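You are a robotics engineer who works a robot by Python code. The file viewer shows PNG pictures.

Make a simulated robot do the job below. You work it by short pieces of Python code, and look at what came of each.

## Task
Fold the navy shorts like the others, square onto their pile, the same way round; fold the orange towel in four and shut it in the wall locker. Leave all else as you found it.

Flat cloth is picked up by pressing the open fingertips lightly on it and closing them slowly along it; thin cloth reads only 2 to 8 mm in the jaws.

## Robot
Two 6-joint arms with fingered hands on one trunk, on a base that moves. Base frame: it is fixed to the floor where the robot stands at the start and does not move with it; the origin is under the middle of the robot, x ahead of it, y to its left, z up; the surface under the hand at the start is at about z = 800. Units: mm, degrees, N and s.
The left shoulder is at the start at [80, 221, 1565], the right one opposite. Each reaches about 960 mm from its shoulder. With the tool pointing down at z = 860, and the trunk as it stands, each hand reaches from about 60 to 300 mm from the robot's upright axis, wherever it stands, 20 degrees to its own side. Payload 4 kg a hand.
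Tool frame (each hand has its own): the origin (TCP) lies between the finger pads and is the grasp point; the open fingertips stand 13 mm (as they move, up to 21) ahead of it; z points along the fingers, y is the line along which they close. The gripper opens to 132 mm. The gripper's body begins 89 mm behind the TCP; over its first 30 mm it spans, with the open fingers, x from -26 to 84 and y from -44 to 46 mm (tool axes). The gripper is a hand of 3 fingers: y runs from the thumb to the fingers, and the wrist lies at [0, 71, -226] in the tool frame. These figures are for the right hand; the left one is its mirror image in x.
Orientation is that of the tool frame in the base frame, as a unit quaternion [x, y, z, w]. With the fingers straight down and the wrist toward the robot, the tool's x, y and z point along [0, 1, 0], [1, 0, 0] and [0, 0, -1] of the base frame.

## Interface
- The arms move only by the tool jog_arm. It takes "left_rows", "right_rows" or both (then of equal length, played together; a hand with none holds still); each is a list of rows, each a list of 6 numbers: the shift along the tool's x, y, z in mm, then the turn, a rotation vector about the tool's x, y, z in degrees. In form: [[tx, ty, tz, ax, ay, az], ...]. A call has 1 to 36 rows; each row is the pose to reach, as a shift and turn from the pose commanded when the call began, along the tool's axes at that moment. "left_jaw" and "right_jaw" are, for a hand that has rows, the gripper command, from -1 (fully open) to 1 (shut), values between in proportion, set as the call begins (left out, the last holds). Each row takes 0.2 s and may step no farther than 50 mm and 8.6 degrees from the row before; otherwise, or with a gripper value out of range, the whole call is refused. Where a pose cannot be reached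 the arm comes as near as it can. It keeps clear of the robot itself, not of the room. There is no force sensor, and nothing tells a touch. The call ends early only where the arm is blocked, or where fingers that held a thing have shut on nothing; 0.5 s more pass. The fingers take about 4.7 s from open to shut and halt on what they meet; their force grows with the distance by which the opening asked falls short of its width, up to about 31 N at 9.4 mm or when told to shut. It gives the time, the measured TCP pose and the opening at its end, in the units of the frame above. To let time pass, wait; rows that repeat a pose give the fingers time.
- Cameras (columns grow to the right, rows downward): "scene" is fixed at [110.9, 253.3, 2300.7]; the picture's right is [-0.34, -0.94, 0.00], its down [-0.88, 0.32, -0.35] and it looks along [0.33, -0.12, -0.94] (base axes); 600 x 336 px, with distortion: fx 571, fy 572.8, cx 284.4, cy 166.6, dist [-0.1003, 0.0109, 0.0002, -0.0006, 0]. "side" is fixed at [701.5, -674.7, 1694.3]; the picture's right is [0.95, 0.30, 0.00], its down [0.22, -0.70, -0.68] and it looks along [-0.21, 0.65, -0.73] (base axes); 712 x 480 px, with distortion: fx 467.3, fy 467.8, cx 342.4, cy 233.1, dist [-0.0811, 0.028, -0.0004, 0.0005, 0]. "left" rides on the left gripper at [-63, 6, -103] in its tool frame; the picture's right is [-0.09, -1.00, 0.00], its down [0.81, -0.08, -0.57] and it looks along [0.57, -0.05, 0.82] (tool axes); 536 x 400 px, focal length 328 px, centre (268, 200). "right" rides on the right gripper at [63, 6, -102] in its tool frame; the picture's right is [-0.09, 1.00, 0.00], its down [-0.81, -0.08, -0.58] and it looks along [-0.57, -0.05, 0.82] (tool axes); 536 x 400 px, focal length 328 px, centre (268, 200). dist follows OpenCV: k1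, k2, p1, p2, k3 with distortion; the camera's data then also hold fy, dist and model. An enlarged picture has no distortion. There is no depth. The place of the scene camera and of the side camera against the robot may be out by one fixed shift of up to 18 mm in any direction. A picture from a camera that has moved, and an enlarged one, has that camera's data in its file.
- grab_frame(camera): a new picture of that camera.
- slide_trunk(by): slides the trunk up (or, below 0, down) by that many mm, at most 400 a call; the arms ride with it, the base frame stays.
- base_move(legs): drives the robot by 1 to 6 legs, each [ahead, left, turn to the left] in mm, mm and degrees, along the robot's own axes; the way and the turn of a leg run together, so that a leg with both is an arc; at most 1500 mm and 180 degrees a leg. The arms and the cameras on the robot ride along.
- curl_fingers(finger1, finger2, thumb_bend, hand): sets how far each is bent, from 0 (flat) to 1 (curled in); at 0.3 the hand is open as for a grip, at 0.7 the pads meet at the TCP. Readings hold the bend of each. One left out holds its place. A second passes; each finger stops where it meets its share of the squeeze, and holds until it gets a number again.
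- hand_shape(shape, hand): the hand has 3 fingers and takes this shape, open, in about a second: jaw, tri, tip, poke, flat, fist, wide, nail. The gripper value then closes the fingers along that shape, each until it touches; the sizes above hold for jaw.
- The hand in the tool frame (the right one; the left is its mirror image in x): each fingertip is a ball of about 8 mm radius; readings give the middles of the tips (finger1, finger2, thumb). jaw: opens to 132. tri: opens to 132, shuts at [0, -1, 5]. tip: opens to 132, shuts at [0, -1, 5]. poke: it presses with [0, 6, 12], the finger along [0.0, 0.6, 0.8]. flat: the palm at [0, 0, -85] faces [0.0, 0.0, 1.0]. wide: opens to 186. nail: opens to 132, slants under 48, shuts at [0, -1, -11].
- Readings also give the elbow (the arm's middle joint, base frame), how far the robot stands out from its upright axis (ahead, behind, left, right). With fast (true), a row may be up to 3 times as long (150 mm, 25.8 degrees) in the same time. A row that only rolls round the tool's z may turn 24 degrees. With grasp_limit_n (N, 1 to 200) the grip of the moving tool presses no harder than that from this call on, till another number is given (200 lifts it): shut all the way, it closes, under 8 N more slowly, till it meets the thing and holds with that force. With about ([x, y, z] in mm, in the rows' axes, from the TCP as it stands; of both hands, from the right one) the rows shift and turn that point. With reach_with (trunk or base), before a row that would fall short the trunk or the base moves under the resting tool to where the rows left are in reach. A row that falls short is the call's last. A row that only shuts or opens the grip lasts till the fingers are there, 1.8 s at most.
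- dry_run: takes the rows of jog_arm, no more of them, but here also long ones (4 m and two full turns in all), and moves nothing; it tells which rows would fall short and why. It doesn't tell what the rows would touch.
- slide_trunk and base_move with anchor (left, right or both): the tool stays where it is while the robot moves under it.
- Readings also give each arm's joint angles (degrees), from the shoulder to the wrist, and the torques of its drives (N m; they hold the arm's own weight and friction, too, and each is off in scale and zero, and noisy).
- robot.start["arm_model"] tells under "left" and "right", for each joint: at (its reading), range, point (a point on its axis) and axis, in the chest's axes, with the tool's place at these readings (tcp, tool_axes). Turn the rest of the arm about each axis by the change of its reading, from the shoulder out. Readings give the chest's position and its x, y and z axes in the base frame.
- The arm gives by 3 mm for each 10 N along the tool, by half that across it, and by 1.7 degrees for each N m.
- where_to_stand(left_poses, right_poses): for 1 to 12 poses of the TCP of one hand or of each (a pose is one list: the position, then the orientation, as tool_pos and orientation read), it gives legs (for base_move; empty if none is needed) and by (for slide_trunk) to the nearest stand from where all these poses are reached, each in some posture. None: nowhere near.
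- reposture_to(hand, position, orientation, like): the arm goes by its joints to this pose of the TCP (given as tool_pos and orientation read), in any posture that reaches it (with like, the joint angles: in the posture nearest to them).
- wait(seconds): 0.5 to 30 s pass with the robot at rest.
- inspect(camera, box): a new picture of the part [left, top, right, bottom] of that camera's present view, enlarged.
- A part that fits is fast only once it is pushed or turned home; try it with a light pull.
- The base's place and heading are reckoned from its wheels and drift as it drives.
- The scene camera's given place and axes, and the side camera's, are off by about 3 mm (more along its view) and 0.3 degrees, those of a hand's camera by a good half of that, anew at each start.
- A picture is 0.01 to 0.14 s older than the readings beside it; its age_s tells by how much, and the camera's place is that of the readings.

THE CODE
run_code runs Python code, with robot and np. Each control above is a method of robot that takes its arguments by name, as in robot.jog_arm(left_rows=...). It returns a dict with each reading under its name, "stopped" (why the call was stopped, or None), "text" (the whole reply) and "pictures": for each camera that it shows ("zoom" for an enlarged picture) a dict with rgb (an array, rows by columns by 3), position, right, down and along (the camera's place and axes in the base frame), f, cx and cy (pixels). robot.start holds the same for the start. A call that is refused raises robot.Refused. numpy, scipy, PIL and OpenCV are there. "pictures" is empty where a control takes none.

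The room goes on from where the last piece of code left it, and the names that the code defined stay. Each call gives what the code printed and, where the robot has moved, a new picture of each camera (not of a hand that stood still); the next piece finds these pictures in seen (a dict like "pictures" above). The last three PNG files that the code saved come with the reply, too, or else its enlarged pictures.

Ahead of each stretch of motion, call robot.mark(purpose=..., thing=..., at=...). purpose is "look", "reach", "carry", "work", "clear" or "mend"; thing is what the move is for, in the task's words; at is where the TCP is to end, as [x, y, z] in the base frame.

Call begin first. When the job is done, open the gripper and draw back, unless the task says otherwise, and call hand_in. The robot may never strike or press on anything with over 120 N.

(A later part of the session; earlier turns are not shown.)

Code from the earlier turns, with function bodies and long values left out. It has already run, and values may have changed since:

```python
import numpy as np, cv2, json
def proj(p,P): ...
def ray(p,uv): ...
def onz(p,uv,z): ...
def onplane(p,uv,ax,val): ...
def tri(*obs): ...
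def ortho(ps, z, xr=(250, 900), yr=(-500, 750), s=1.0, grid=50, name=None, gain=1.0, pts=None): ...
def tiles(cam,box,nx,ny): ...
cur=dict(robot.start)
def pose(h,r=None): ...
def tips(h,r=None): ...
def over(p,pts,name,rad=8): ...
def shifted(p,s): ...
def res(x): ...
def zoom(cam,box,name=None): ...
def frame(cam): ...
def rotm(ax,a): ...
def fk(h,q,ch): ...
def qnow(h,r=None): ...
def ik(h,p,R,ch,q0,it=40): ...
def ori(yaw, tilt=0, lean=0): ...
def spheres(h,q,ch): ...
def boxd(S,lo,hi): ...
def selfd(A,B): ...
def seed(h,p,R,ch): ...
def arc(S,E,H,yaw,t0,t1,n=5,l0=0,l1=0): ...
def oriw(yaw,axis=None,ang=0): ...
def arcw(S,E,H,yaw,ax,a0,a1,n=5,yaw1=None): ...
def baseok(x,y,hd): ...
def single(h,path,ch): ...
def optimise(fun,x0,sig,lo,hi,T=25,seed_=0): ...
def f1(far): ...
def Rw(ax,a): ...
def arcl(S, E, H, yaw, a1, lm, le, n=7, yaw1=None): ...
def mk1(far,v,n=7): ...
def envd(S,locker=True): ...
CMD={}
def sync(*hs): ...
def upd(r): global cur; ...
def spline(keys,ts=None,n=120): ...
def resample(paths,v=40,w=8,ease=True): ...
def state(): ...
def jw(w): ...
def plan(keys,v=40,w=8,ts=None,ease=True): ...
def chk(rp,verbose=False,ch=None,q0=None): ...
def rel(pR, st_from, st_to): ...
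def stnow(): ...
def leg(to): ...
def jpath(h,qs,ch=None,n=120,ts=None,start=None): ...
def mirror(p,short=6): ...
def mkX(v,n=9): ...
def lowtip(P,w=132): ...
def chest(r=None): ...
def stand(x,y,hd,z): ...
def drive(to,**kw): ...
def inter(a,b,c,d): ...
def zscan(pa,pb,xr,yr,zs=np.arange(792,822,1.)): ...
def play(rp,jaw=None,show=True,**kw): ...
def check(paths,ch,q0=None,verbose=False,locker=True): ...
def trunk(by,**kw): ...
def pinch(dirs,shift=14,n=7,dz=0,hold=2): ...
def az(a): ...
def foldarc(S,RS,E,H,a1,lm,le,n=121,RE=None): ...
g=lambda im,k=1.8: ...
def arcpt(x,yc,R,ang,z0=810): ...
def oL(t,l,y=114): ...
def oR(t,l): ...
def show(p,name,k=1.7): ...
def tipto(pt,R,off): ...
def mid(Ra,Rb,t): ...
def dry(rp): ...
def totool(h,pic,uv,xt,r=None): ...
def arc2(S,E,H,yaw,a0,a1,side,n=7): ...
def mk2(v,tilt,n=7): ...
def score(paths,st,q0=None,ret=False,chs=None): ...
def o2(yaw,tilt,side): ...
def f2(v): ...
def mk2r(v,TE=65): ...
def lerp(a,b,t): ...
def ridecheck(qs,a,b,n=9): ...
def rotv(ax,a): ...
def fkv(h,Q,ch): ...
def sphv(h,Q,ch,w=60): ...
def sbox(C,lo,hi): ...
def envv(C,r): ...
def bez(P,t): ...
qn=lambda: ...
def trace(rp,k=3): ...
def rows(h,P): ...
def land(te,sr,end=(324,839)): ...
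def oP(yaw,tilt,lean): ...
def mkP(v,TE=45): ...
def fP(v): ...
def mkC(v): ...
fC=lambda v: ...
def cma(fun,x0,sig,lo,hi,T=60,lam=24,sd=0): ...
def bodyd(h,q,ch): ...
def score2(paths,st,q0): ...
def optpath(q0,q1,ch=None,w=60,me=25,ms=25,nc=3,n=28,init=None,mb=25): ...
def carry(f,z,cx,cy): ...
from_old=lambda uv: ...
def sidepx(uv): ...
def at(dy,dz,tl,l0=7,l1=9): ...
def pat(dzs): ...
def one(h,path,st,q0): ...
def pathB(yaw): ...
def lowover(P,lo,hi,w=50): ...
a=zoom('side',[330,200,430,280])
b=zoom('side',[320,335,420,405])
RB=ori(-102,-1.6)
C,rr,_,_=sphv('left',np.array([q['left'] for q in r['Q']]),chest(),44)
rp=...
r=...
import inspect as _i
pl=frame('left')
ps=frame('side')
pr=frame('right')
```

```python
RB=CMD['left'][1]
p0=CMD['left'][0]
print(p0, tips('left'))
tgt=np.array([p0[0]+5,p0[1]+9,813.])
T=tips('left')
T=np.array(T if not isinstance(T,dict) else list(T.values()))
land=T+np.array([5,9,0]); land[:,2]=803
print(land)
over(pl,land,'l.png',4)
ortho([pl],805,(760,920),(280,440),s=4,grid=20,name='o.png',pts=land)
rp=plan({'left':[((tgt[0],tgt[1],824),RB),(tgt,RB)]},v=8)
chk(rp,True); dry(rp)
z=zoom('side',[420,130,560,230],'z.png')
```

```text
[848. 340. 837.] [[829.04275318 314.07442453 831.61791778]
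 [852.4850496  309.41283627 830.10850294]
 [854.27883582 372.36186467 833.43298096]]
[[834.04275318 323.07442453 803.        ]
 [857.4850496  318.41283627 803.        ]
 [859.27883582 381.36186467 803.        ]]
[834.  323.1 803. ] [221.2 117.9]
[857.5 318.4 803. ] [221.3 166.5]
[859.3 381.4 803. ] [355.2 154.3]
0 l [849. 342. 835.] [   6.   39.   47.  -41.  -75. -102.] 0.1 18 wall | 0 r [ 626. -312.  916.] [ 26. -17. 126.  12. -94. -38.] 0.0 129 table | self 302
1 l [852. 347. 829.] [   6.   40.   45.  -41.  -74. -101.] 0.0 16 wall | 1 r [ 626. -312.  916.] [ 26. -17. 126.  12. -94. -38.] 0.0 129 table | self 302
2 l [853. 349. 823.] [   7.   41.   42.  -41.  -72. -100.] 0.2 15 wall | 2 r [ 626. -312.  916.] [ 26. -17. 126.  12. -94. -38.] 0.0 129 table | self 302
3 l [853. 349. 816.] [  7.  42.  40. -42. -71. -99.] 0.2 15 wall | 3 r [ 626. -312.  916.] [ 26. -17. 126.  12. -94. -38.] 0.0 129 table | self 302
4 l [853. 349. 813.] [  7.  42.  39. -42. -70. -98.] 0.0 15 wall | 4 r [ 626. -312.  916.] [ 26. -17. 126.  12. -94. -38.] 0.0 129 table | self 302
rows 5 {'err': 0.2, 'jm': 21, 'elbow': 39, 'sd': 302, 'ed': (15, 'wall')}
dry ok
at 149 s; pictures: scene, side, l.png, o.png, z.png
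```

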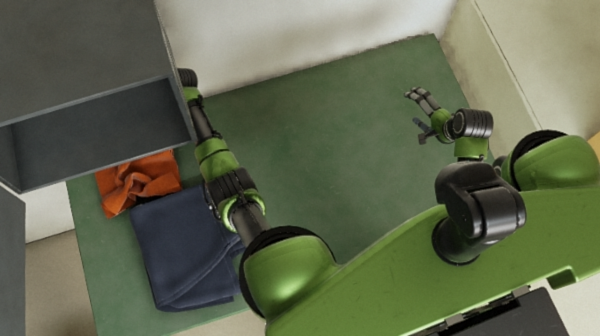

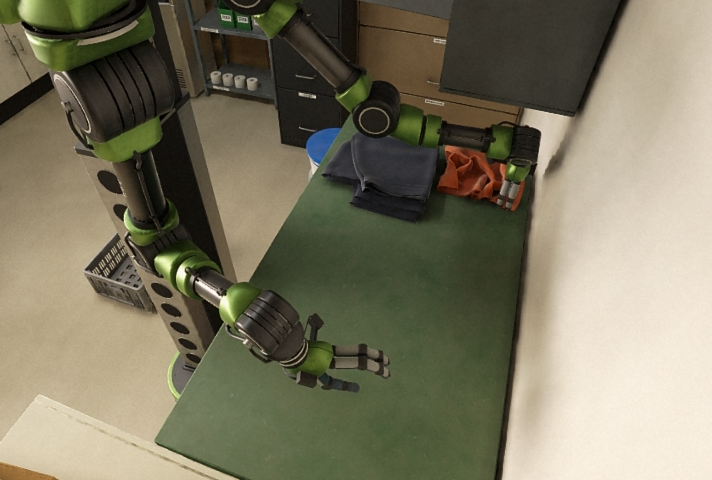

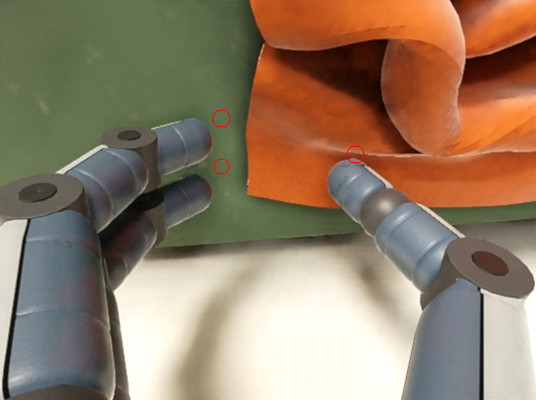

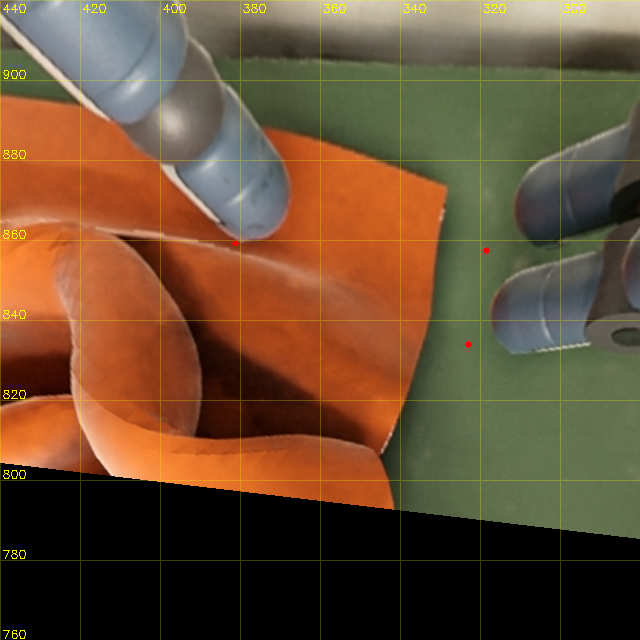

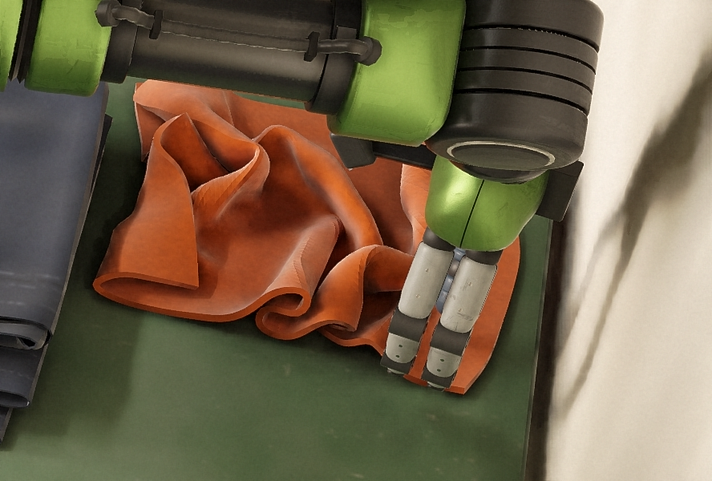

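```python
state()
RB=CMD['left'][1]
tgt=np.array([853.,350,813.5])
rp=plan({'left':[((tgt[0],tgt[1],824),RB),(tgt,RB)]},v=8)
if chk(rp) and dry(rp):
    robot.mark(purpose='reach',thing='orange towel',at=list(map(float,tgt)))
    r=play(rp)
print(tips('left'))
```

```text
left [847.5 341.1 836.4] err [-0.5  1.1 -0.6] 0.1 w 44.3 q [   6.   38.   49.  -40.  -76. -102.] tipz [823.6 822.1 825.4] tq [-1.04e+00  2.17e+01  6.83e+00 -4.50e-01  2.70e-01  2.00e-02]
right [ 626.  -311.2  915.8] err [0.  0.9 0. ] 0.2 w 79.0 q [ 26. -17. 126.  12. -94. -38.] tipz [945.5 945.6 863.7] tq [ 0.58  4.56  6.01  0.23  0.4  -0.25]
rows 5 {'err': 0.2, 'jm': 21, 'elbow': 39, 'sd': 302, 'ed': (15, 'wall')}
dry ok
left [853.5 351.  815.2] err [0.5 1.  1.7] 0.1 w 44.3 q [  7.  42.  39. -42. -71. -98.] tipz [802.4 800.8 803.9] tq [ 0.1  21.89  5.69 -0.14  0.47  0.14]
right [ 625.8 -311.3  916. ] err [-0.2  0.8  0.2] 0.2 w 79.0 q [ 26. -17. 126.  12. -94. -38.] tipz [945.7 945.8 863.9] tq [ 0.72  4.3   6.11  0.24  0.48 -0.24]
[[835.04381831 323.9839589  810.36028093]
 [858.48644174 319.32542487 808.84652152]
 [860.34498858 381.14080248 811.86560988]]
at 150 s; pictures: scene, left, side
```

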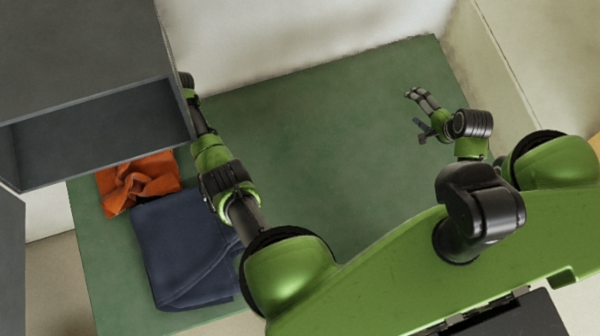

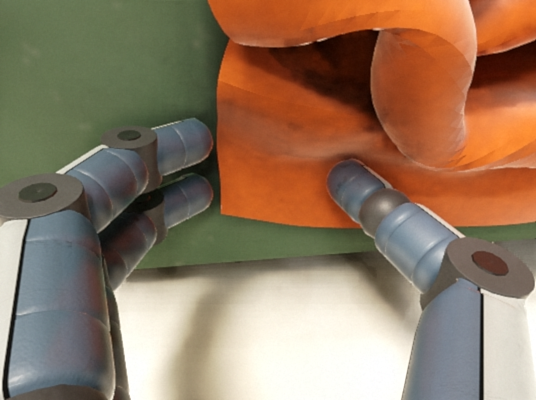

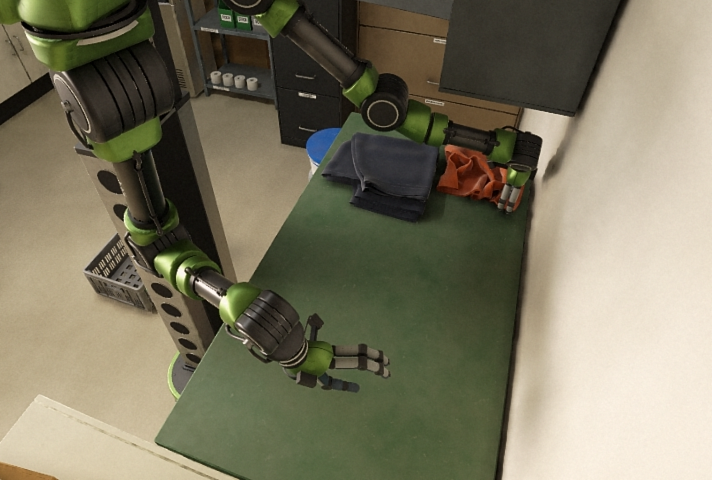

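```python
print(CMD['left'][0], pose('left')[0], cur.get('time_s'))
robot.mark(purpose='reach',thing='orange towel',at=[856,365,813])
r=pinch({'left':az(78)},15,7,dz=-0.8,hold=3)
print(tips('left'))
```

```text
[853.  350.  813.5] [853.5 351.  815.2] 150.5
left [857.8 365.4 815.7] err [1.7 0.7 3. ] 0.2 w 0.5 q [  8.  44.  36. -42. -68. -98.] tipz [802.4 801.8 803. ] tq [ 0.08 17.43  4.18  0.09  0.08 -0.04]
right [ 625.9 -311.7  915.8] err [-0.1  0.4  0. ] 0.2 w 79.0 q [ 25. -17. 126.  12. -94. -38.] tipz [945.5 945.6 863.7] tq [ 0.72  3.91  6.48  0.27  0.38 -0.27]
[[845.16048608 364.04473269 810.44301051]
 [868.43992429 358.11854135 809.781185  ]
 [861.38834074 380.84284416 810.98169787]]
at 154 s; pictures: scene, left, side
```

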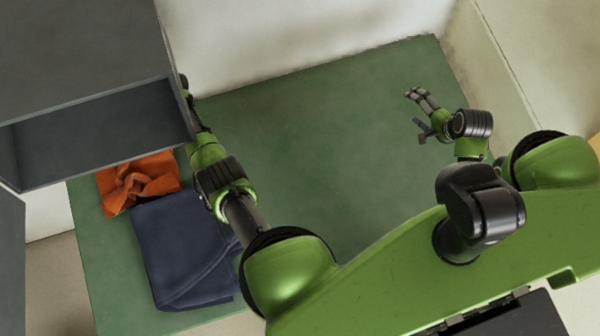

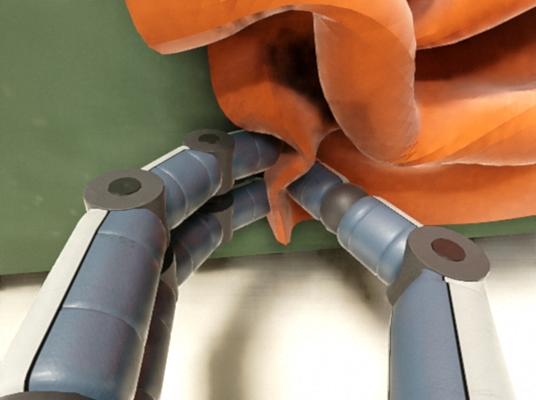

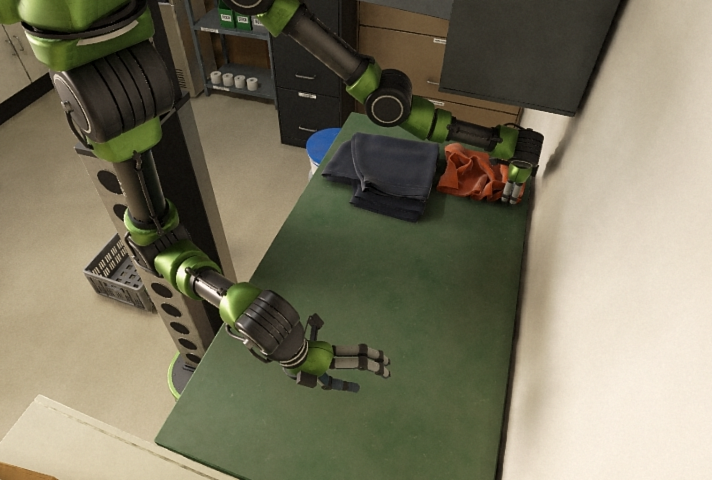

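```python
z=zoom('left',[200,90,380,260],'z1.png')
z=zoom('side',[480,165,550,225],'z2.png')
print({k:v for k,v in cur.items() if k not in('pictures','text')})
```

```text
{'stopped': None, 'time_s': 153.3, 'left_tool_pos': [857.8, 365.4, 815.7], 'left_orientation': [0.994, -0.104, 0.003, -0.015], 'left_gripper_width': 0.5, 'left_shape': 'jaw', 'left_bend': [0.71, 0.71, 0.66], 'left_fingertips': [[-12.1, 4.1, 5.1], [11.9, 5.1, 5.8], [0.3, -15.7, 5.2]], 'left_joint angles': [8.0, 43.5, 0.0, 36.1, -42.1, -68.4, -98.2], 'left_joint torques': [0.08, 17.43, -1.43, 4.18, 0.09, 0.08, -0.04], 'left_elbow': [513.0, 241.0, 1139.0], 'right_tool_pos': [625.9, -311.7, 915.8], 'right_orientation': [0.525, 0.691, 0.395, 0.302], 'right_gripper_width': 79.0, 'right_shape': 'jaw', 'right_bend': [0.46, 0.46, 0.46], 'right_fingertips': [[12.0, 46.8, 5.2], [-11.5, 46.4, 4.5], [-0.4, -48.7, 4.1]], 'right_joint angles': [25.4, -17.3, 0.0, 126.3, 12.5, -93.6, -37.9], 'right_joint torques': [0.72, 3.91, -0.38, 6.48, 0.27, 0.38, -0.27], 'right_elbow': [166.0, -212.0, 1016.0], 'trunk travel left (down, up)': [-637.0, 203.0], 'robot x, y, heading': [152.2, -25.2, 0.2], 'stands out': [740.0, 290.0, 440.0, 390.0], 'chest position': [154.8, -23.5, 1384.8], 'chest axes': [[1.0, 0.0087, -0.0017], [-0.0087, 1.0, 0.0004], [0.0017, -0.0004, 1.0]], 'arm_model': {'left': {'at': [-15.31, 45.63, 0.0, 14.32, 9.84, -98.72, 13.38], 'range': [[-107.0, 107.0], [-66.0, 124.0], [0.0, 0.0], [2.0, 147.0], [-164.0, 164.0], [-115.0, 115.0], [-172.0, 172.0]], 'point': [[74.4, 222.5, 103.8], [74.8, 222.4, 0.2], [152.6, 201.1, -78.2], [359.7, 144.4, -233.9], [433.1, 124.3, -321.3], [627.6, 71.0, -437.0], [582.9, 71.0, -490.8]], 'axis': [[-0.0033, 0.001, 1.0], [-0.264, -0.9645, 0.0001], [0.0, 0.0, 0.0], [-0.264, -0.9645, 0.0001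], [-0.8366, 0.2291, 0.4976], [-0.1781, -0.9728, 0.1483], [0.6389, 0.0003, 0.7693]], 'slides': [False, False, False, False, False, False, False], 'tcp': [558.1, 70.9, -662.9], 'tool_axes': [[0.0, 1.0, -0.0005], [1.0, 0.0, 0.005], [0.005, -0.0005, -1.0]]}, 'right': {'at': [20.99, 32.09, 0.0, 46.12, -14.64, -115.32, -22.78], 'range': [[-107.0, 107.0], [-66.0, 124.0], [0.0, 0.0], [2.0, 147.0], [-164.0, 164.0], [-115.0, 115.0], [-172.0, 172.0]], 'point': [[74.4, -219.2, 104.2], [74.8, -219.3, 0.6], [130.9, -240.8, -94.5], [291.8, -302.5, -296.1], [384.7, -338.1, -355.3], [597.5, -419.7, -402.0], [552.9, -419.7, -456.0]], 'axis': [[0.0033, -0.001, -1.0], [-0.3582, -0.9336, -0.0003], [0.0, 0.0, 0.0], [-0.3582, -0.9336, -0.0003], [0.9146, -0.3509, -0.2009], [-0.2992, -0.9216, 0.2473], [-0.637, -0.0001, -0.7709]], 'slides': [False, False, False, False, False, False, False], 'tcp': [528.5, -419.8, -628.2], 'tool_axes': [[0.0008, 1.0, -0.0008], [1.0, -0.0008, 0.0076], [0.0076, -0.0008, -1.0]]}}, "left joints allow a turn about the tool's z of": [50.0, -10.0], "right joints allow a turn about the tool's z of": [170.0, -40.0], 'left hand out of reach, approached as far as the arm can': 'row 3 (row 3: the arm would meet the other arm; short by 7.0 mm and 4.0 degrees)', 'stopped in row 6 (left hand)': 'the held thing left the tool; the commanded pose is now the measured one', 'right hand out of reach, approached as far as the arm can': 'row 3 (row 3: the arm would meet the other arm; short by 9.0 mm and 4.0 degrees)', 'stopped in row 3 (left hand)': 'the arm was blocked (arm near the other arm); the commanded pose is now the measured one'}
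at 154 s; pictures: z1.png, z2.png
```

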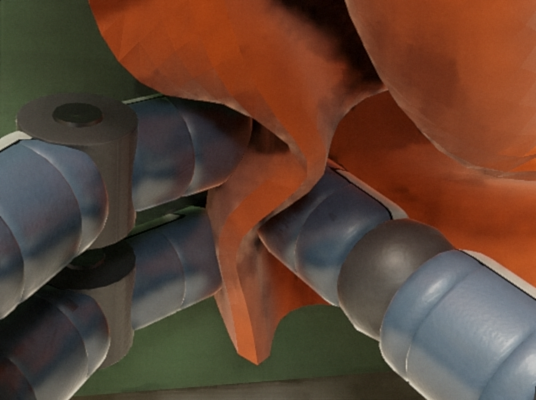

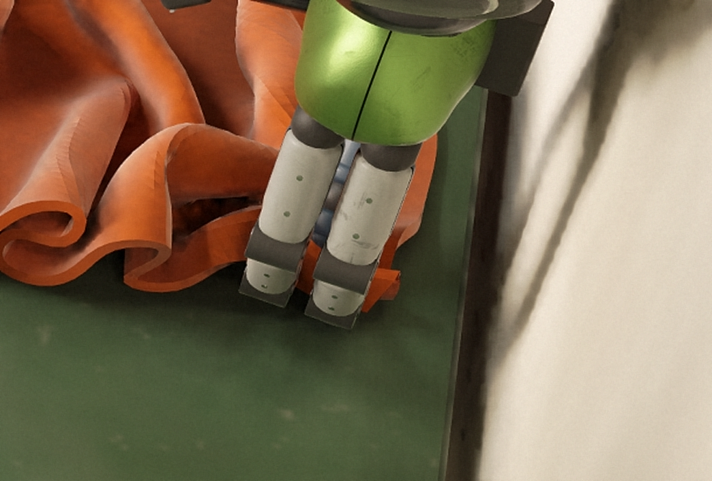

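```python
for k in list(cur):
    if 'out of reach' in k or k.startswith('stopped in'): cur.pop(k)
K=[((852,340,826),ori(-100,-2)),((835,250,834),ori(-92,0)),((805,130,860),ori(-72,5)),((780,10,930),ori(-50,15))]
rp=plan({'left':K},v=36,w=7)
c=chk(rp,True); dry(rp)
```

```text
0 l [854. 352. 822.] [  7.  42.  40. -42. -72. -98.] 0.0 12 wall | 0 r [ 626. -312.  916.] [ 25. -17. 126.  12. -94. -38.] 0.0 129 table | self 302
1 l [848. 320. 829.] [  4.  40.  45. -42. -78. -96.] 0.0 14 wall | 1 r [ 626. -312.  916.] [ 25. -17. 126.  12. -94. -38.] 0.0 129 table | self 302
2 l [842. 287. 831.] [  1.  39.  47. -41. -82. -93.] 0.0 16 wall | 2 r [ 626. -312.  916.] [ 25. -17. 126.  12. -94. -38.] 0.0 129 table | self 302
3 l [836. 255. 833.] [ -2.  38.  49. -40. -87. -89.] 0.0 17 wall | 3 r [ 626. -312.  916.] [ 25. -17. 126.  12. -94. -38.] 0.0 129 table | self 302
4 l [829. 223. 838.] [ -5.  38.  50. -39. -93. -84.] 0.0 17 wall | 4 r [ 626. -312.  916.] [ 25. -17. 126.  12. -94. -38.] 0.0 129 table | self 302
5 l [820. 191. 844.] [ -7.  38.  52. -37. -99. -79.] 0.0 19 wall | 5 r [ 626. -312.  916.] [ 25. -17. 126.  12. -94. -38.] 0.0 129 table | self 300
6 l [812. 159. 852.] [ -10.   38.   54.  -35. -104.  -73.] 0.0 22 wall | 6 r [ 626. -312.  916.] [ 25. -17. 126.  12. -94. -38.] 0.0 129 table | self 298
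7 l [805. 128. 861.] [ -12.   37.   56.  -32. -110.  -67.] 0.0 27 wall | 7 r [ 626. -312.  916.] [ 25. -17. 126.  12. -94. -38.] 0.0 129 table | self 296
8 l [798.  98. 873.] [ -14.   37.   60.  -28. -115.  -60.] 0.0 33 wall | 8 r [ 626. -312.  916.] [ 25. -17. 126.  12. -94. -38.] 0.0 129 table | self 294
9 l [792.  69. 889.] [ -16.   36.   63.  -25. -115.  -54.] 22.6 40 wall | 9 r [ 626. -312.  916.] [ 25. -17. 126.  12. -94. -38.] 0.0 129 table | self 293
10 l [786.  42. 907.] [ -18.   36.   67.  -21. -115.  -47.] 46.7 49 wall | 10 r [ 626. -312.  916.] [ 25. -17. 126.  12. -94. -38.] 0.0 129 table | self 290
11 l [782.  19. 923.] [ -19.   36.   71.  -17. -115.  -41.] 66.3 57 wall | 11 r [ 626. -312.  916.] [ 25. -17. 126.  12. -94. -38.] 0.0 129 table | self 287
12 l [780.  10. 930.] [ -20.   36.   72.  -16. -115.  -38.] 74.1 55 wall | 12 r [ 626. -312.  916.] [ 25. -17. 126.  12. -94. -38.] 0.0 129 table | self 286
rows 13 {'err': 74.1, 'jm': 0, 'elbow': 40, 'sd': 286, 'ed': (12, 'wall')}
left hand would fall short: row 10, 11, 12, 13 (row 10: joint 5 at its end (1 is at the shoulder); short by 27.0 mm and 5.0 degrees; the last pose is in reach with the trunk moved by 100.0 mm; with reach_with the robot looks for a place from which the rows are in reach)
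left fingertips at the last pose, as now bent (base frame): [[774.0, -2.0, 926.0], [792.0, 14.0, 925.0], [771.0, 20.0, 922.0]]
at 154 s; pictures: scene, side
```

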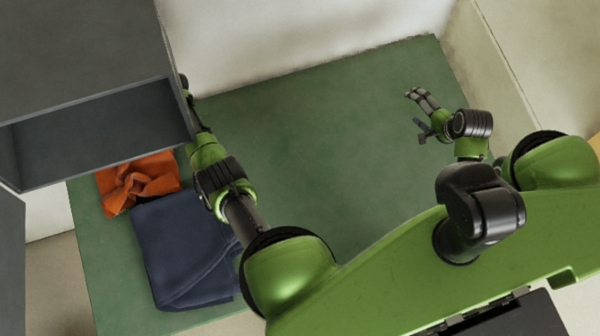

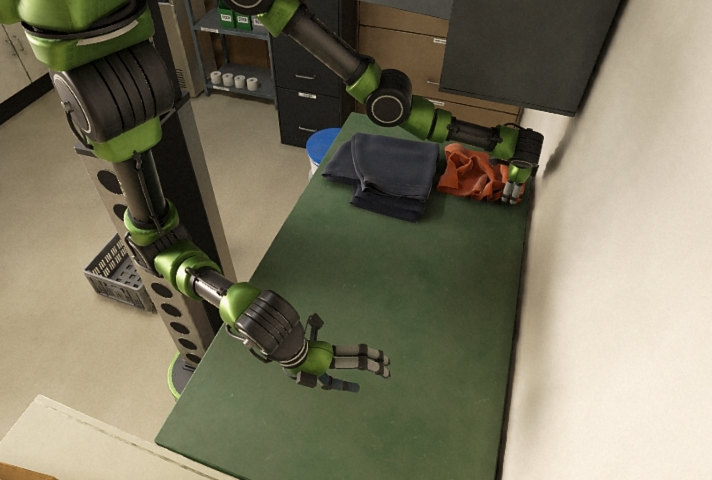

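```python
K=[((849,342,826),ori(-100,-1)),((832,250,834),ori(-89,7)),((812,130,866),ori(-68,25)),((795,10,940),ori(-44,48))]
rp=plan({'left':K},v=34,w=7)
c=chk(rp,True); ok=dry(rp)
if c and c['err']<1 and c['ed'][0]>=12 and ok:
    robot.mark(purpose='carry',thing='orange towel',at=[795,10,940])
    r=play(rp)
```

```text
0 l [852. 353. 822.] [  7.  42.  41. -41. -72. -99.] 0.0 14 wall | 0 r [ 626. -312.  916.] [ 25. -17. 126.  12. -94. -38.] 0.0 129 table | self 302
1 l [845. 322. 829.] [  5.  40.  46. -39. -78. -97.] 0.0 16 wall | 1 r [ 626. -312.  916.] [ 25. -17. 126.  12. -94. -38.] 0.0 129 table | self 302
2 l [839. 289. 831.] [  3.  39.  48. -37. -83. -94.] 0.0 16 wall | 2 r [ 626. -312.  916.] [ 25. -17. 126.  12. -94. -38.] 0.0 129 table | self 302
3 l [833. 257. 833.] [  1.  38.  50. -34. -88. -90.] 0.0 17 wall | 3 r [ 626. -312.  916.] [ 25. -17. 126.  12. -94. -38.] 0.0 129 table | self 302
4 l [828. 225. 838.] [ -1.  37.  53. -30. -93. -86.] 0.0 19 wall | 4 r [ 626. -312.  916.] [ 25. -17. 126.  12. -94. -38.] 0.0 129 table | self 302
5 l [822. 194. 845.] [ -2.  36.  57. -25. -98. -81.] 0.0 24 wall | 5 r [ 626. -312.  916.] [ 25. -17. 126.  12. -94. -38.] 0.0 129 table | self 302
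6 l [818. 165. 854.] [  -3.   34.   61.  -20. -102.  -75.] 0.0 33 wall | 6 r [ 626. -312.  916.] [ 25. -17. 126.  12. -94. -38.] 0.0 129 table | self 302
7 l [813. 138. 863.] [  -4.   32.   66.  -15. -105.  -69.] 0.0 44 wall | 7 r [ 626. -312.  916.] [ 25. -17. 126.  12. -94. -38.] 0.0 129 table | self 302
8 l [809. 112. 873.] [  -5.   29.   72.  -11. -107.  -62.] 0.0 59 wall | 8 r [ 626. -312.  916.] [ 25. -17. 126.  12. -94. -38.] 0.0 129 table | self 301
9 l [806.  88. 886.] [  -7.   27.   78.   -6. -108.  -55.] 0.0 68 locker | 9 r [ 626. -312.  916.] [ 25. -17. 126.  12. -94. -38.] 0.0 129 table | self 300
10 l [802.  63. 901.] [  -8.   24.   83.   -2. -108.  -48.] 0.0 77 locker | 10 r [ 626. -312.  916.] [ 25. -17. 126.  12. -94. -38.] 0.0 129 table | self 299
11 l [799.  39. 918.] [ -10.   22.   88.    1. -108.  -40.] 0.0 90 locker | 11 r [ 626. -312.  916.] [ 25. -17. 126.  12. -94. -38.] 0.0 129 table | self 290
12 l [796.  19. 933.] [ -12.   20.   93.    3. -107.  -33.] 0.0 101 wall | 12 r [ 626. -312.  916.] [ 25. -17. 126.  12. -94. -38.] 0.0 129 table | self 280
13 l [795.  10. 940.] [ -13.   19.   94.    4. -107.  -30.] 0.0 103 wall | 13 r [ 626. -312.  916.] [ 25. -17. 126.  12. -94. -38.] 0.0 129 table | self 276
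rows 14 {'err': 0.0, 'jm': 7, 'elbow': 41, 'sd': 276, 'ed': (14, 'wall')}
dry ok
left [794.7  10.3 939.7] err [-0.3  0.3 -0.3] 0.2 w 2.2 q [ -13.   19.   95.    4. -106.  -30.] tipz [931.1 930.2 920.1] tq [ 0.2  16.68  7.06  0.38  0.76  0.21]
right [ 626.2 -311.6  915.6] err [ 0.2  0.5 -0.2] 0.0 w 79.0 q [ 25. -17. 126.  12. -94. -38.] tipz [945.3 945.3 863.5] tq [ 0.73  4.49  6.25  0.26  0.42 -0.25]
at 157 s; pictures: scene, left, side
```

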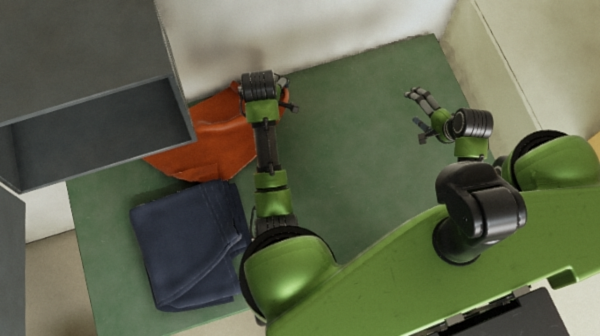

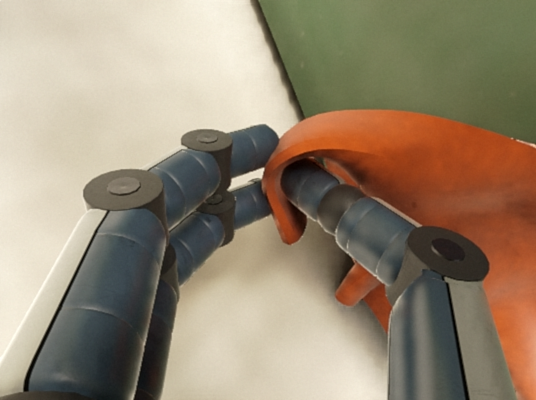

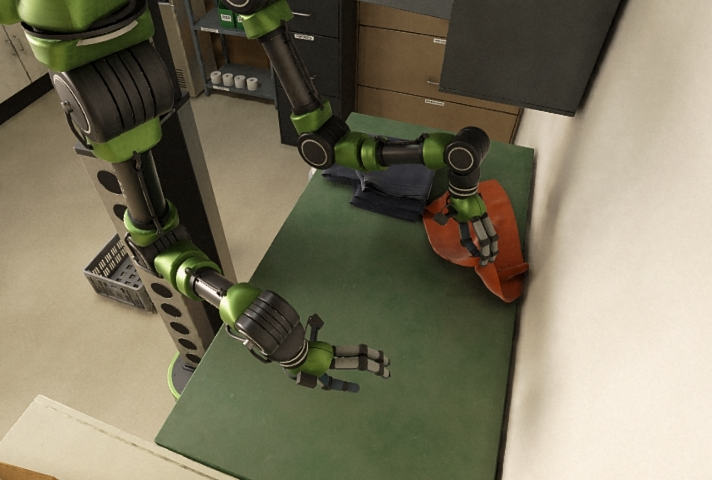

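```python
zs=zoom('side',[405,165,545,310],'z1.png')
zc=zoom('scene',[135,60,305,195],'z2.png')
ortho([zc],805,(600,950),(-100,560),s=1.6,grid=50,name='o.png',gain=1.3)
```

```text
at 157 s; pictures: z1.png, z2.png, o.png
```

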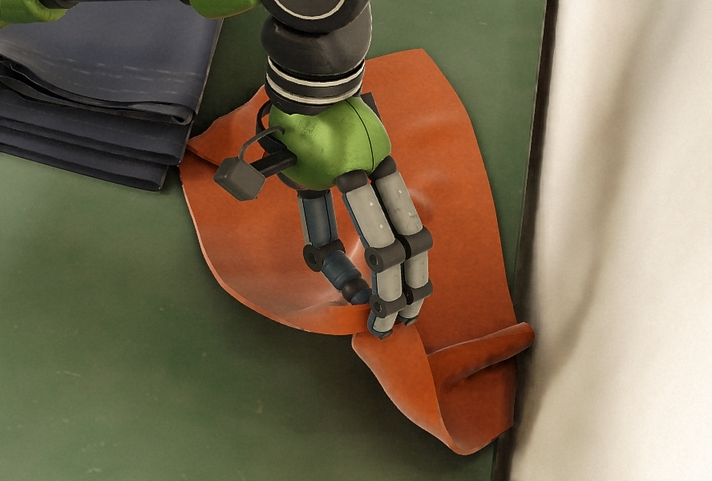

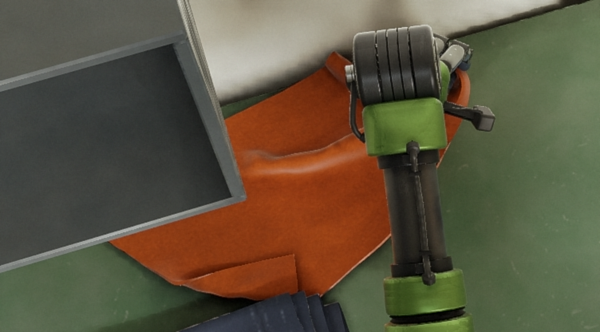

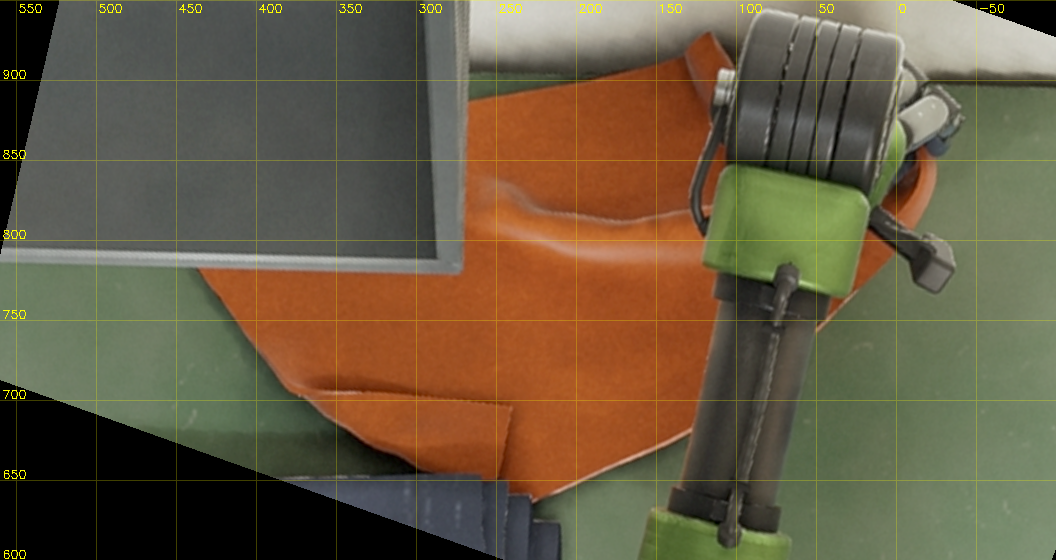

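```python
for n,uv in dict(D=(420,48),D2=(460,95),e1=(490,200),pleat=(530,327),pl2=(515,425),C=(462,455),k=(355,340),Af=(183,155),e2=(215,275),e3=(370,58)).items():
    print(n,onz(zs,uv,805).round(0),onz(zs,uv,830).round(0))
z1=zoom('side',[470,245,540,310],'z1.png')
z2=zoom('side',[410,170,510,235],'z2.png')
pl=frame('left');show(pl,'l.png')
```

```text
D [806. 459. 805.] [802. 427. 830.]
D2 [844. 405. 805.] [840. 375. 830.]
e1 [877. 283. 805.] [871. 256. 830.]
pleat [913. 155. 805.] [907. 132. 830.]
pl2 [907.  59. 805.] [901.  38. 830.]
C [873.  21. 805.] [868.   2. 830.]
k [789. 103. 805.] [787.  81. 830.]
Af [629. 259. 805.] [631. 233. 830.]
e2 [678. 135. 805.] [679. 112. 830.]
e3 [764. 431. 805.] [762. 400. 830.]
at 157 s; pictures: z1.png, z2.png, l.png
```

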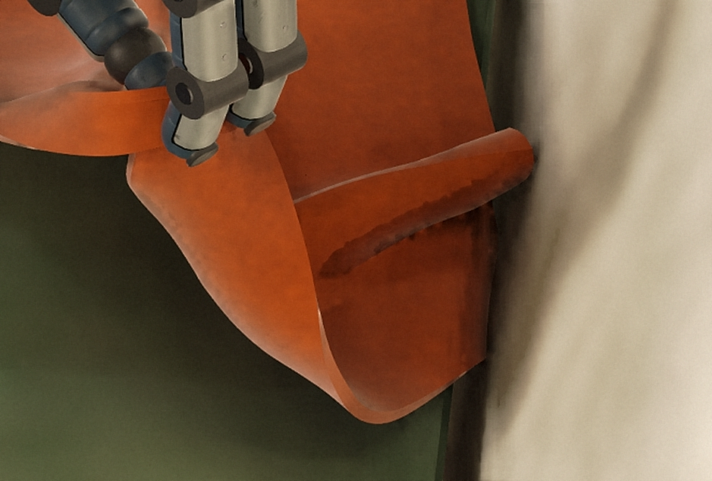

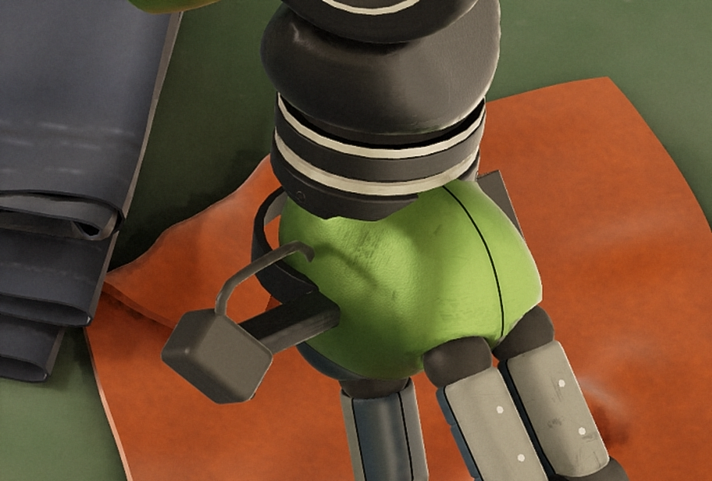

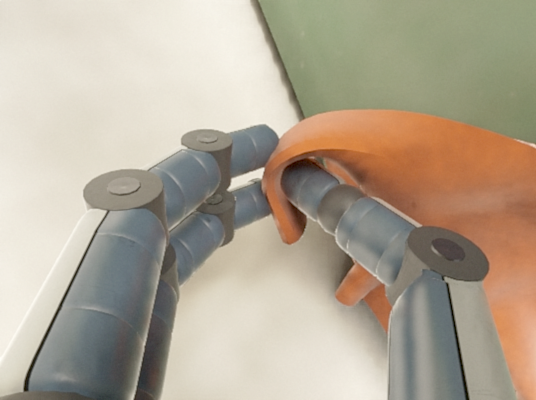

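```python
K=[((792,-50,1030),ori(-32,62)),((785,-75,1180),ori(-20,76)),((770,-55,1320),ori(-10,85)),((752,-10,1425),ori(-3,88))]
rp=plan({'left':K},v=38,w=7)
c=chk(rp,True); ok=dry(rp)
if c and c['err']<1 and c['ed'][0]>=15 and c['sd']>20 and ok:
    robot.mark(purpose='carry',thing='orange towel',at=[752,-10,1425])
    r=play(rp)
```

```text
0 l [795.  -3. 952.] [ -14.   18.   96.    5. -106.  -26.] 0.0 105 wall | 0 r [ 626. -312.  916.] [ 25. -17. 126.  12. -94. -38.] 0.0 129 table | self 271
1 l [794. -26. 979.] [ -17.   18.  101.    5. -104.  -19.] 0.0 110 wall | 1 r [ 626. -312.  916.] [ 25. -17. 126.  12. -94. -38.] 0.0 129 table | self 259
2 l [ 793.  -43. 1010.] [ -20.   17.  105.    5. -103.  -13.] 0.0 115 wall | 2 r [ 626. -312.  916.] [ 25. -17. 126.  12. -94. -38.] 0.0 129 table | self 247
3 l [ 791.  -54. 1044.] [ -22.   17.  109.    4. -103.   -7.] 0.0 119 wall | 3 r [ 626. -312.  916.] [ 25. -17. 126.  12. -94. -38.] 0.0 129 table | self 242
4 l [ 790.  -62. 1078.] [ -24.   18.  112.    2. -103.   -3.] 0.0 123 wall | 4 r [ 626. -312.  916.] [ 25. -17. 126.  12. -94. -38.] 0.0 129 table | self 244
5 l [ 789.  -69. 1113.] [ -26.   19.  115.   -0. -104.    1.] 0.0 126 wall | 5 r [ 626. -312.  916.] [ 25. -17. 126.  12. -94. -38.] 0.0 129 table | self 240
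6 l [ 787.  -73. 1148.] [ -28.   21.  118.   -3. -106.    4.] 0.0 130 wall | 6 r [ 626. -312.  916.] [ 25. -17. 126.  12. -94. -38.] 0.0 129 table | self 236
7 l [ 785.  -75. 1183.] [ -30.   23.  120.   -6. -107.    6.] 0.0 134 wall | 7 r [ 626. -312.  916.] [ 25. -17. 126.  12. -94. -38.] 0.0 129 table | self 232
8 l [ 782.  -73. 1219.] [ -31.   26.  122.   -9. -109.    8.] 0.0 138 wall | 8 r [ 626. -312.  916.] [ 25. -17. 126.  12. -94. -38.] 0.0 129 table | self 230
9 l [ 778.  -68. 1254.] [ -32.   28.  124.  -12. -112.    9.] 0.0 143 wall | 9 r [ 626. -312.  916.] [ 25. -17. 126.  12. -94. -38.] 0.0 129 table | self 229
10 l [ 774.  -62. 1288.] [ -33.   31.  126.  -16. -115.    9.] 0.0 148 wall | 10 r [ 626. -312.  916.] [ 25. -17. 126.  12. -94. -38.] 0.0 129 table | self 230
11 l [ 770.  -54. 1323.] [ -34.   35.  127.  -19. -115.    8.] 17.7 149 wall | 11 r [ 626. -312.  916.] [ 25. -17. 126.  12. -94. -38.] 0.0 129 table | self 232
12 l [ 765.  -44. 1356.] [ -35.   39.  128.  -22. -115.    7.] 38.8 152 wall | 12 r [ 626. -312.  916.] [ 25. -17. 126.  12. -94. -38.] 0.0 129 table | self 235
13 l [ 759.  -31. 1389.] [ -35.   43.  129.  -26. -115.    4.] 62.0 157 wall | 13 r [ 626. -312.  916.] [ 25. -17. 126.  12. -94. -38.] 0.0 129 table | self 236
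14 l [ 754.  -17. 1415.] [ -35.   47.  130.  -29. -115.    2.] 81.1 164 wall | 14 r [ 626. -312.  916.] [ 25. -17. 126.  12. -94. -38.] 0.0 129 table | self 240
15 l [ 752.  -10. 1425.] [ -35.   49.  131.  -31. -115.    1.] 88.1 167 wall | 15 r [ 626. -312.  916.] [ 25. -17. 126.  12. -94. -38.] 0.0 129 table | self 240
rows 16 {'err': 88.1, 'jm': 0, 'elbow': 96, 'sd': 229, 'ed': (105, 'wall')}
left hand would fall short: row 12, 13, 14, 15, 16 (row 12: joint 5 at its end (1 is at the shoulder); short by 25.0 mm and 2.0 degrees; the last pose is in reach with the trunk moved by 150.0 mm; with reach_with the robot looks for a place from which the rows are in reach)
left fingertips at the last pose, as now bent (base frame): [[756.0, -22.0, 1430.0], [756.0, 2.0, 1428.0], [753.0, -10.0, 1412.0]]
at 157 s; pictures: scene, side
```

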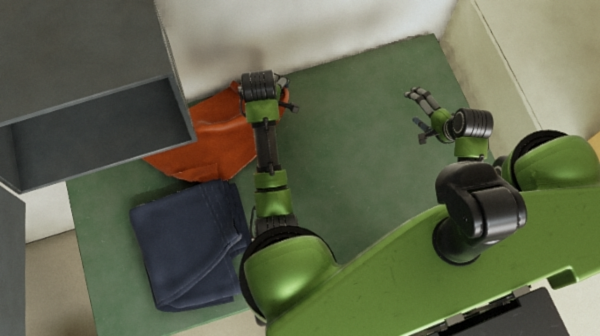

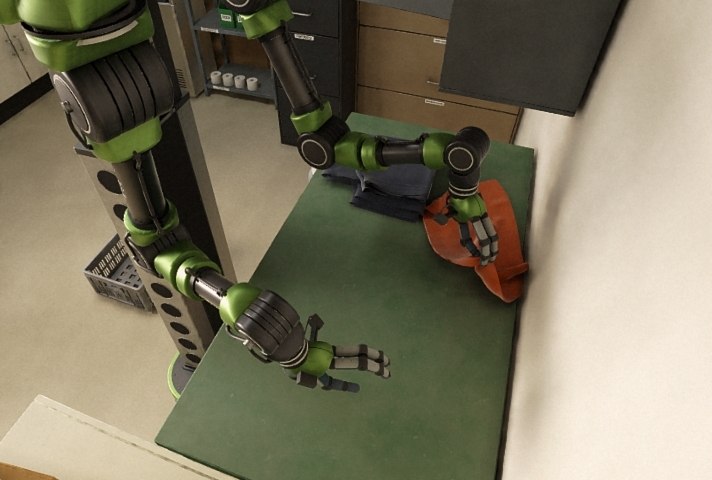

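```python
K=[((794,-45,1030),ori(-32,63)),((790,-55,1150),ori(-18,79)),((780,-10,1270),ori(-5,88))]
rp=plan({'left':K},v=38,w=7)
c=chk(rp); ok=dry(rp)
if c: print(np.round(c['Q']['left'][-1]) if isinstance(c['Q'],dict) else np.round(c['Q'][-1]))
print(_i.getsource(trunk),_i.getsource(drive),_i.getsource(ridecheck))
if c and c['err']<1 and c['ed'][0]>=15 and c['sd']>20 and ok:
    robot.mark(purpose='carry',thing='orange towel',at=[780,-10,1430])
    r=play(rp)
    if r['ok']: trunk(160)
```

```text
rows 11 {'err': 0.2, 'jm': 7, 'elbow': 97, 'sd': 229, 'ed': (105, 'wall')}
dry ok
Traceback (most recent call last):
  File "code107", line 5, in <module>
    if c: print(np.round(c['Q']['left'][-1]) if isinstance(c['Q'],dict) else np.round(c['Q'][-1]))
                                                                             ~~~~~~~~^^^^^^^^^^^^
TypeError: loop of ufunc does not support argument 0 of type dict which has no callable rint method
at 157 s; pictures: scene, side
```

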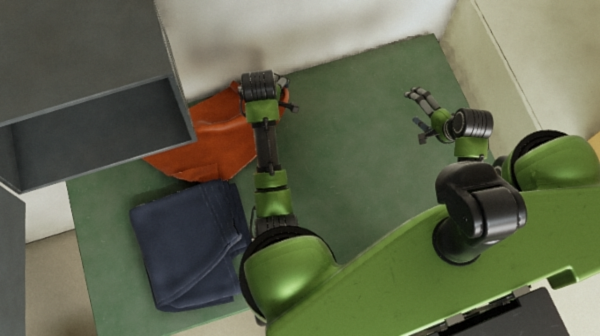

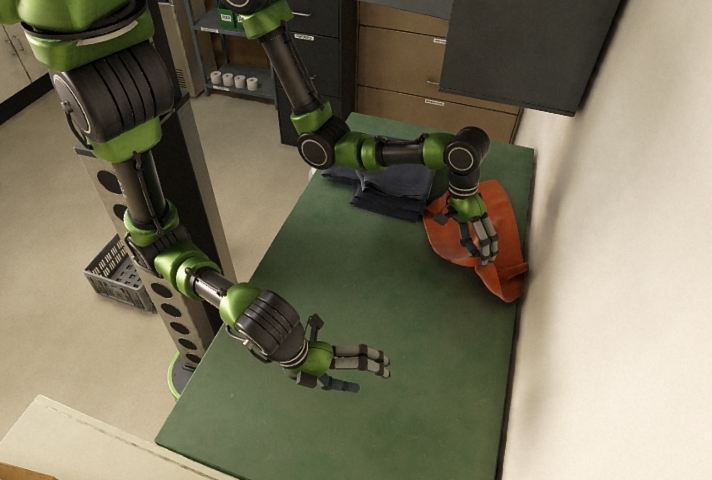

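```python
if c and c['err']<1 and c['ed'][0]>=15 and c['sd']>20 and ok:
    robot.mark(purpose='carry',thing='orange towel',at=[780,-10,1430])
    r=play(rp)
    if r['ok']: trunk(160)
```

```text
left [ 779.5  -10.2 1269.3] err [-0.5 -0.2 -0.7] 0.3 w 2.2 q [ -31.   24.  129.  -19. -108.   12.] tipz [1266.3 1264.  1249.1] tq [ 1.02 16.88  4.84 -0.1   1.31  0.07]
right [ 626.2 -311.9  915.5] err [ 0.2  0.2 -0.3] 0.0 w 79.0 q [ 25. -17. 126.  12. -94. -38.] tipz [945.2 945.2 863.4] tq [ 0.82  4.17  6.35  0.24  0.39 -0.24]
[154.9, -23.8, 1544.7]
left [ 779.6   -9.9 1428.4] err [0. 0. 0.] 0.0 w 2.2 q [ -31.   24.  129.  -19. -107.   12.] tipz [1425.4 1423.1 1408.2] tq [-0.76 16.31  5.21 -0.16  1.17 -0.07]
right [ 626.1 -311.8 1074.4] err [0. 0. 0.] 0.0 w 79.0 q [ 25. -17. 126.  12. -93. -38.] tipz [1104.1 1104.2 1022.3] tq [ 0.41  4.67  6.57  0.24  0.3  -0.2 ]
at 163 s; pictures: scene, right, left, side
```

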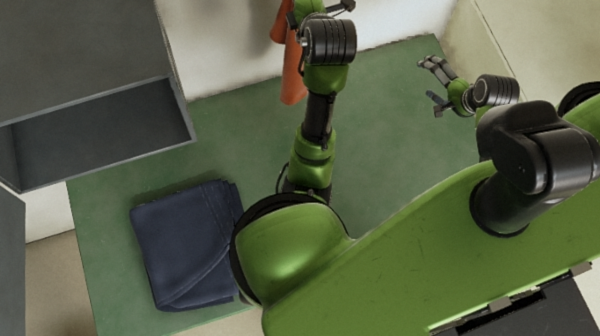

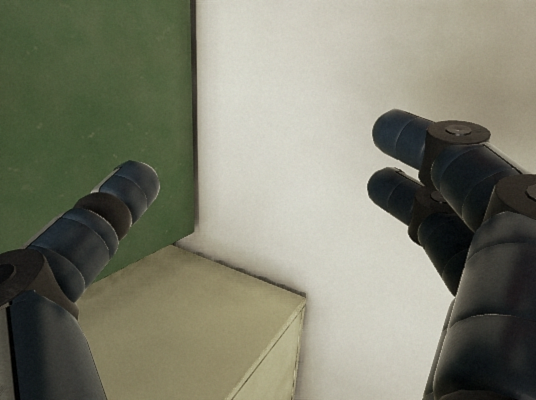

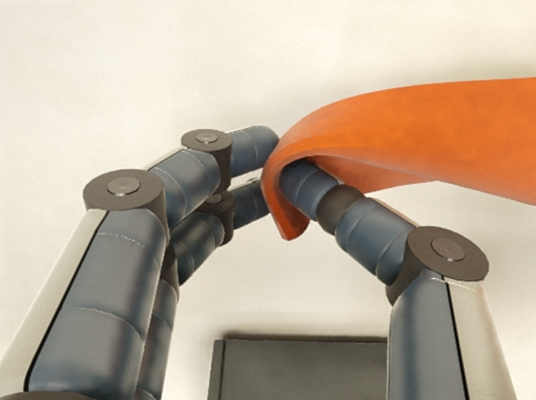

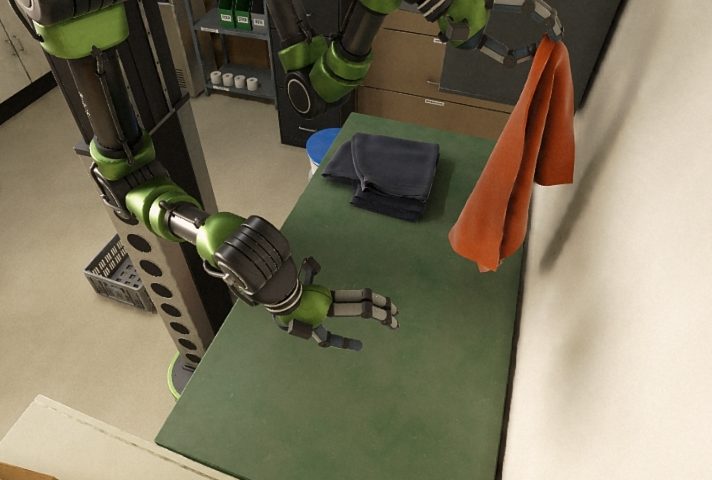

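```python
zs0=zoom('side',[400,25,640,290],'z0.png')
zs=zoom('side',[435,190,545,285],'z1.png')
zc=zoom('scene',[240,0,350,115],'z2.png')
```

```text
at 168 s; pictures: z0.png, z1.png, z2.png
```

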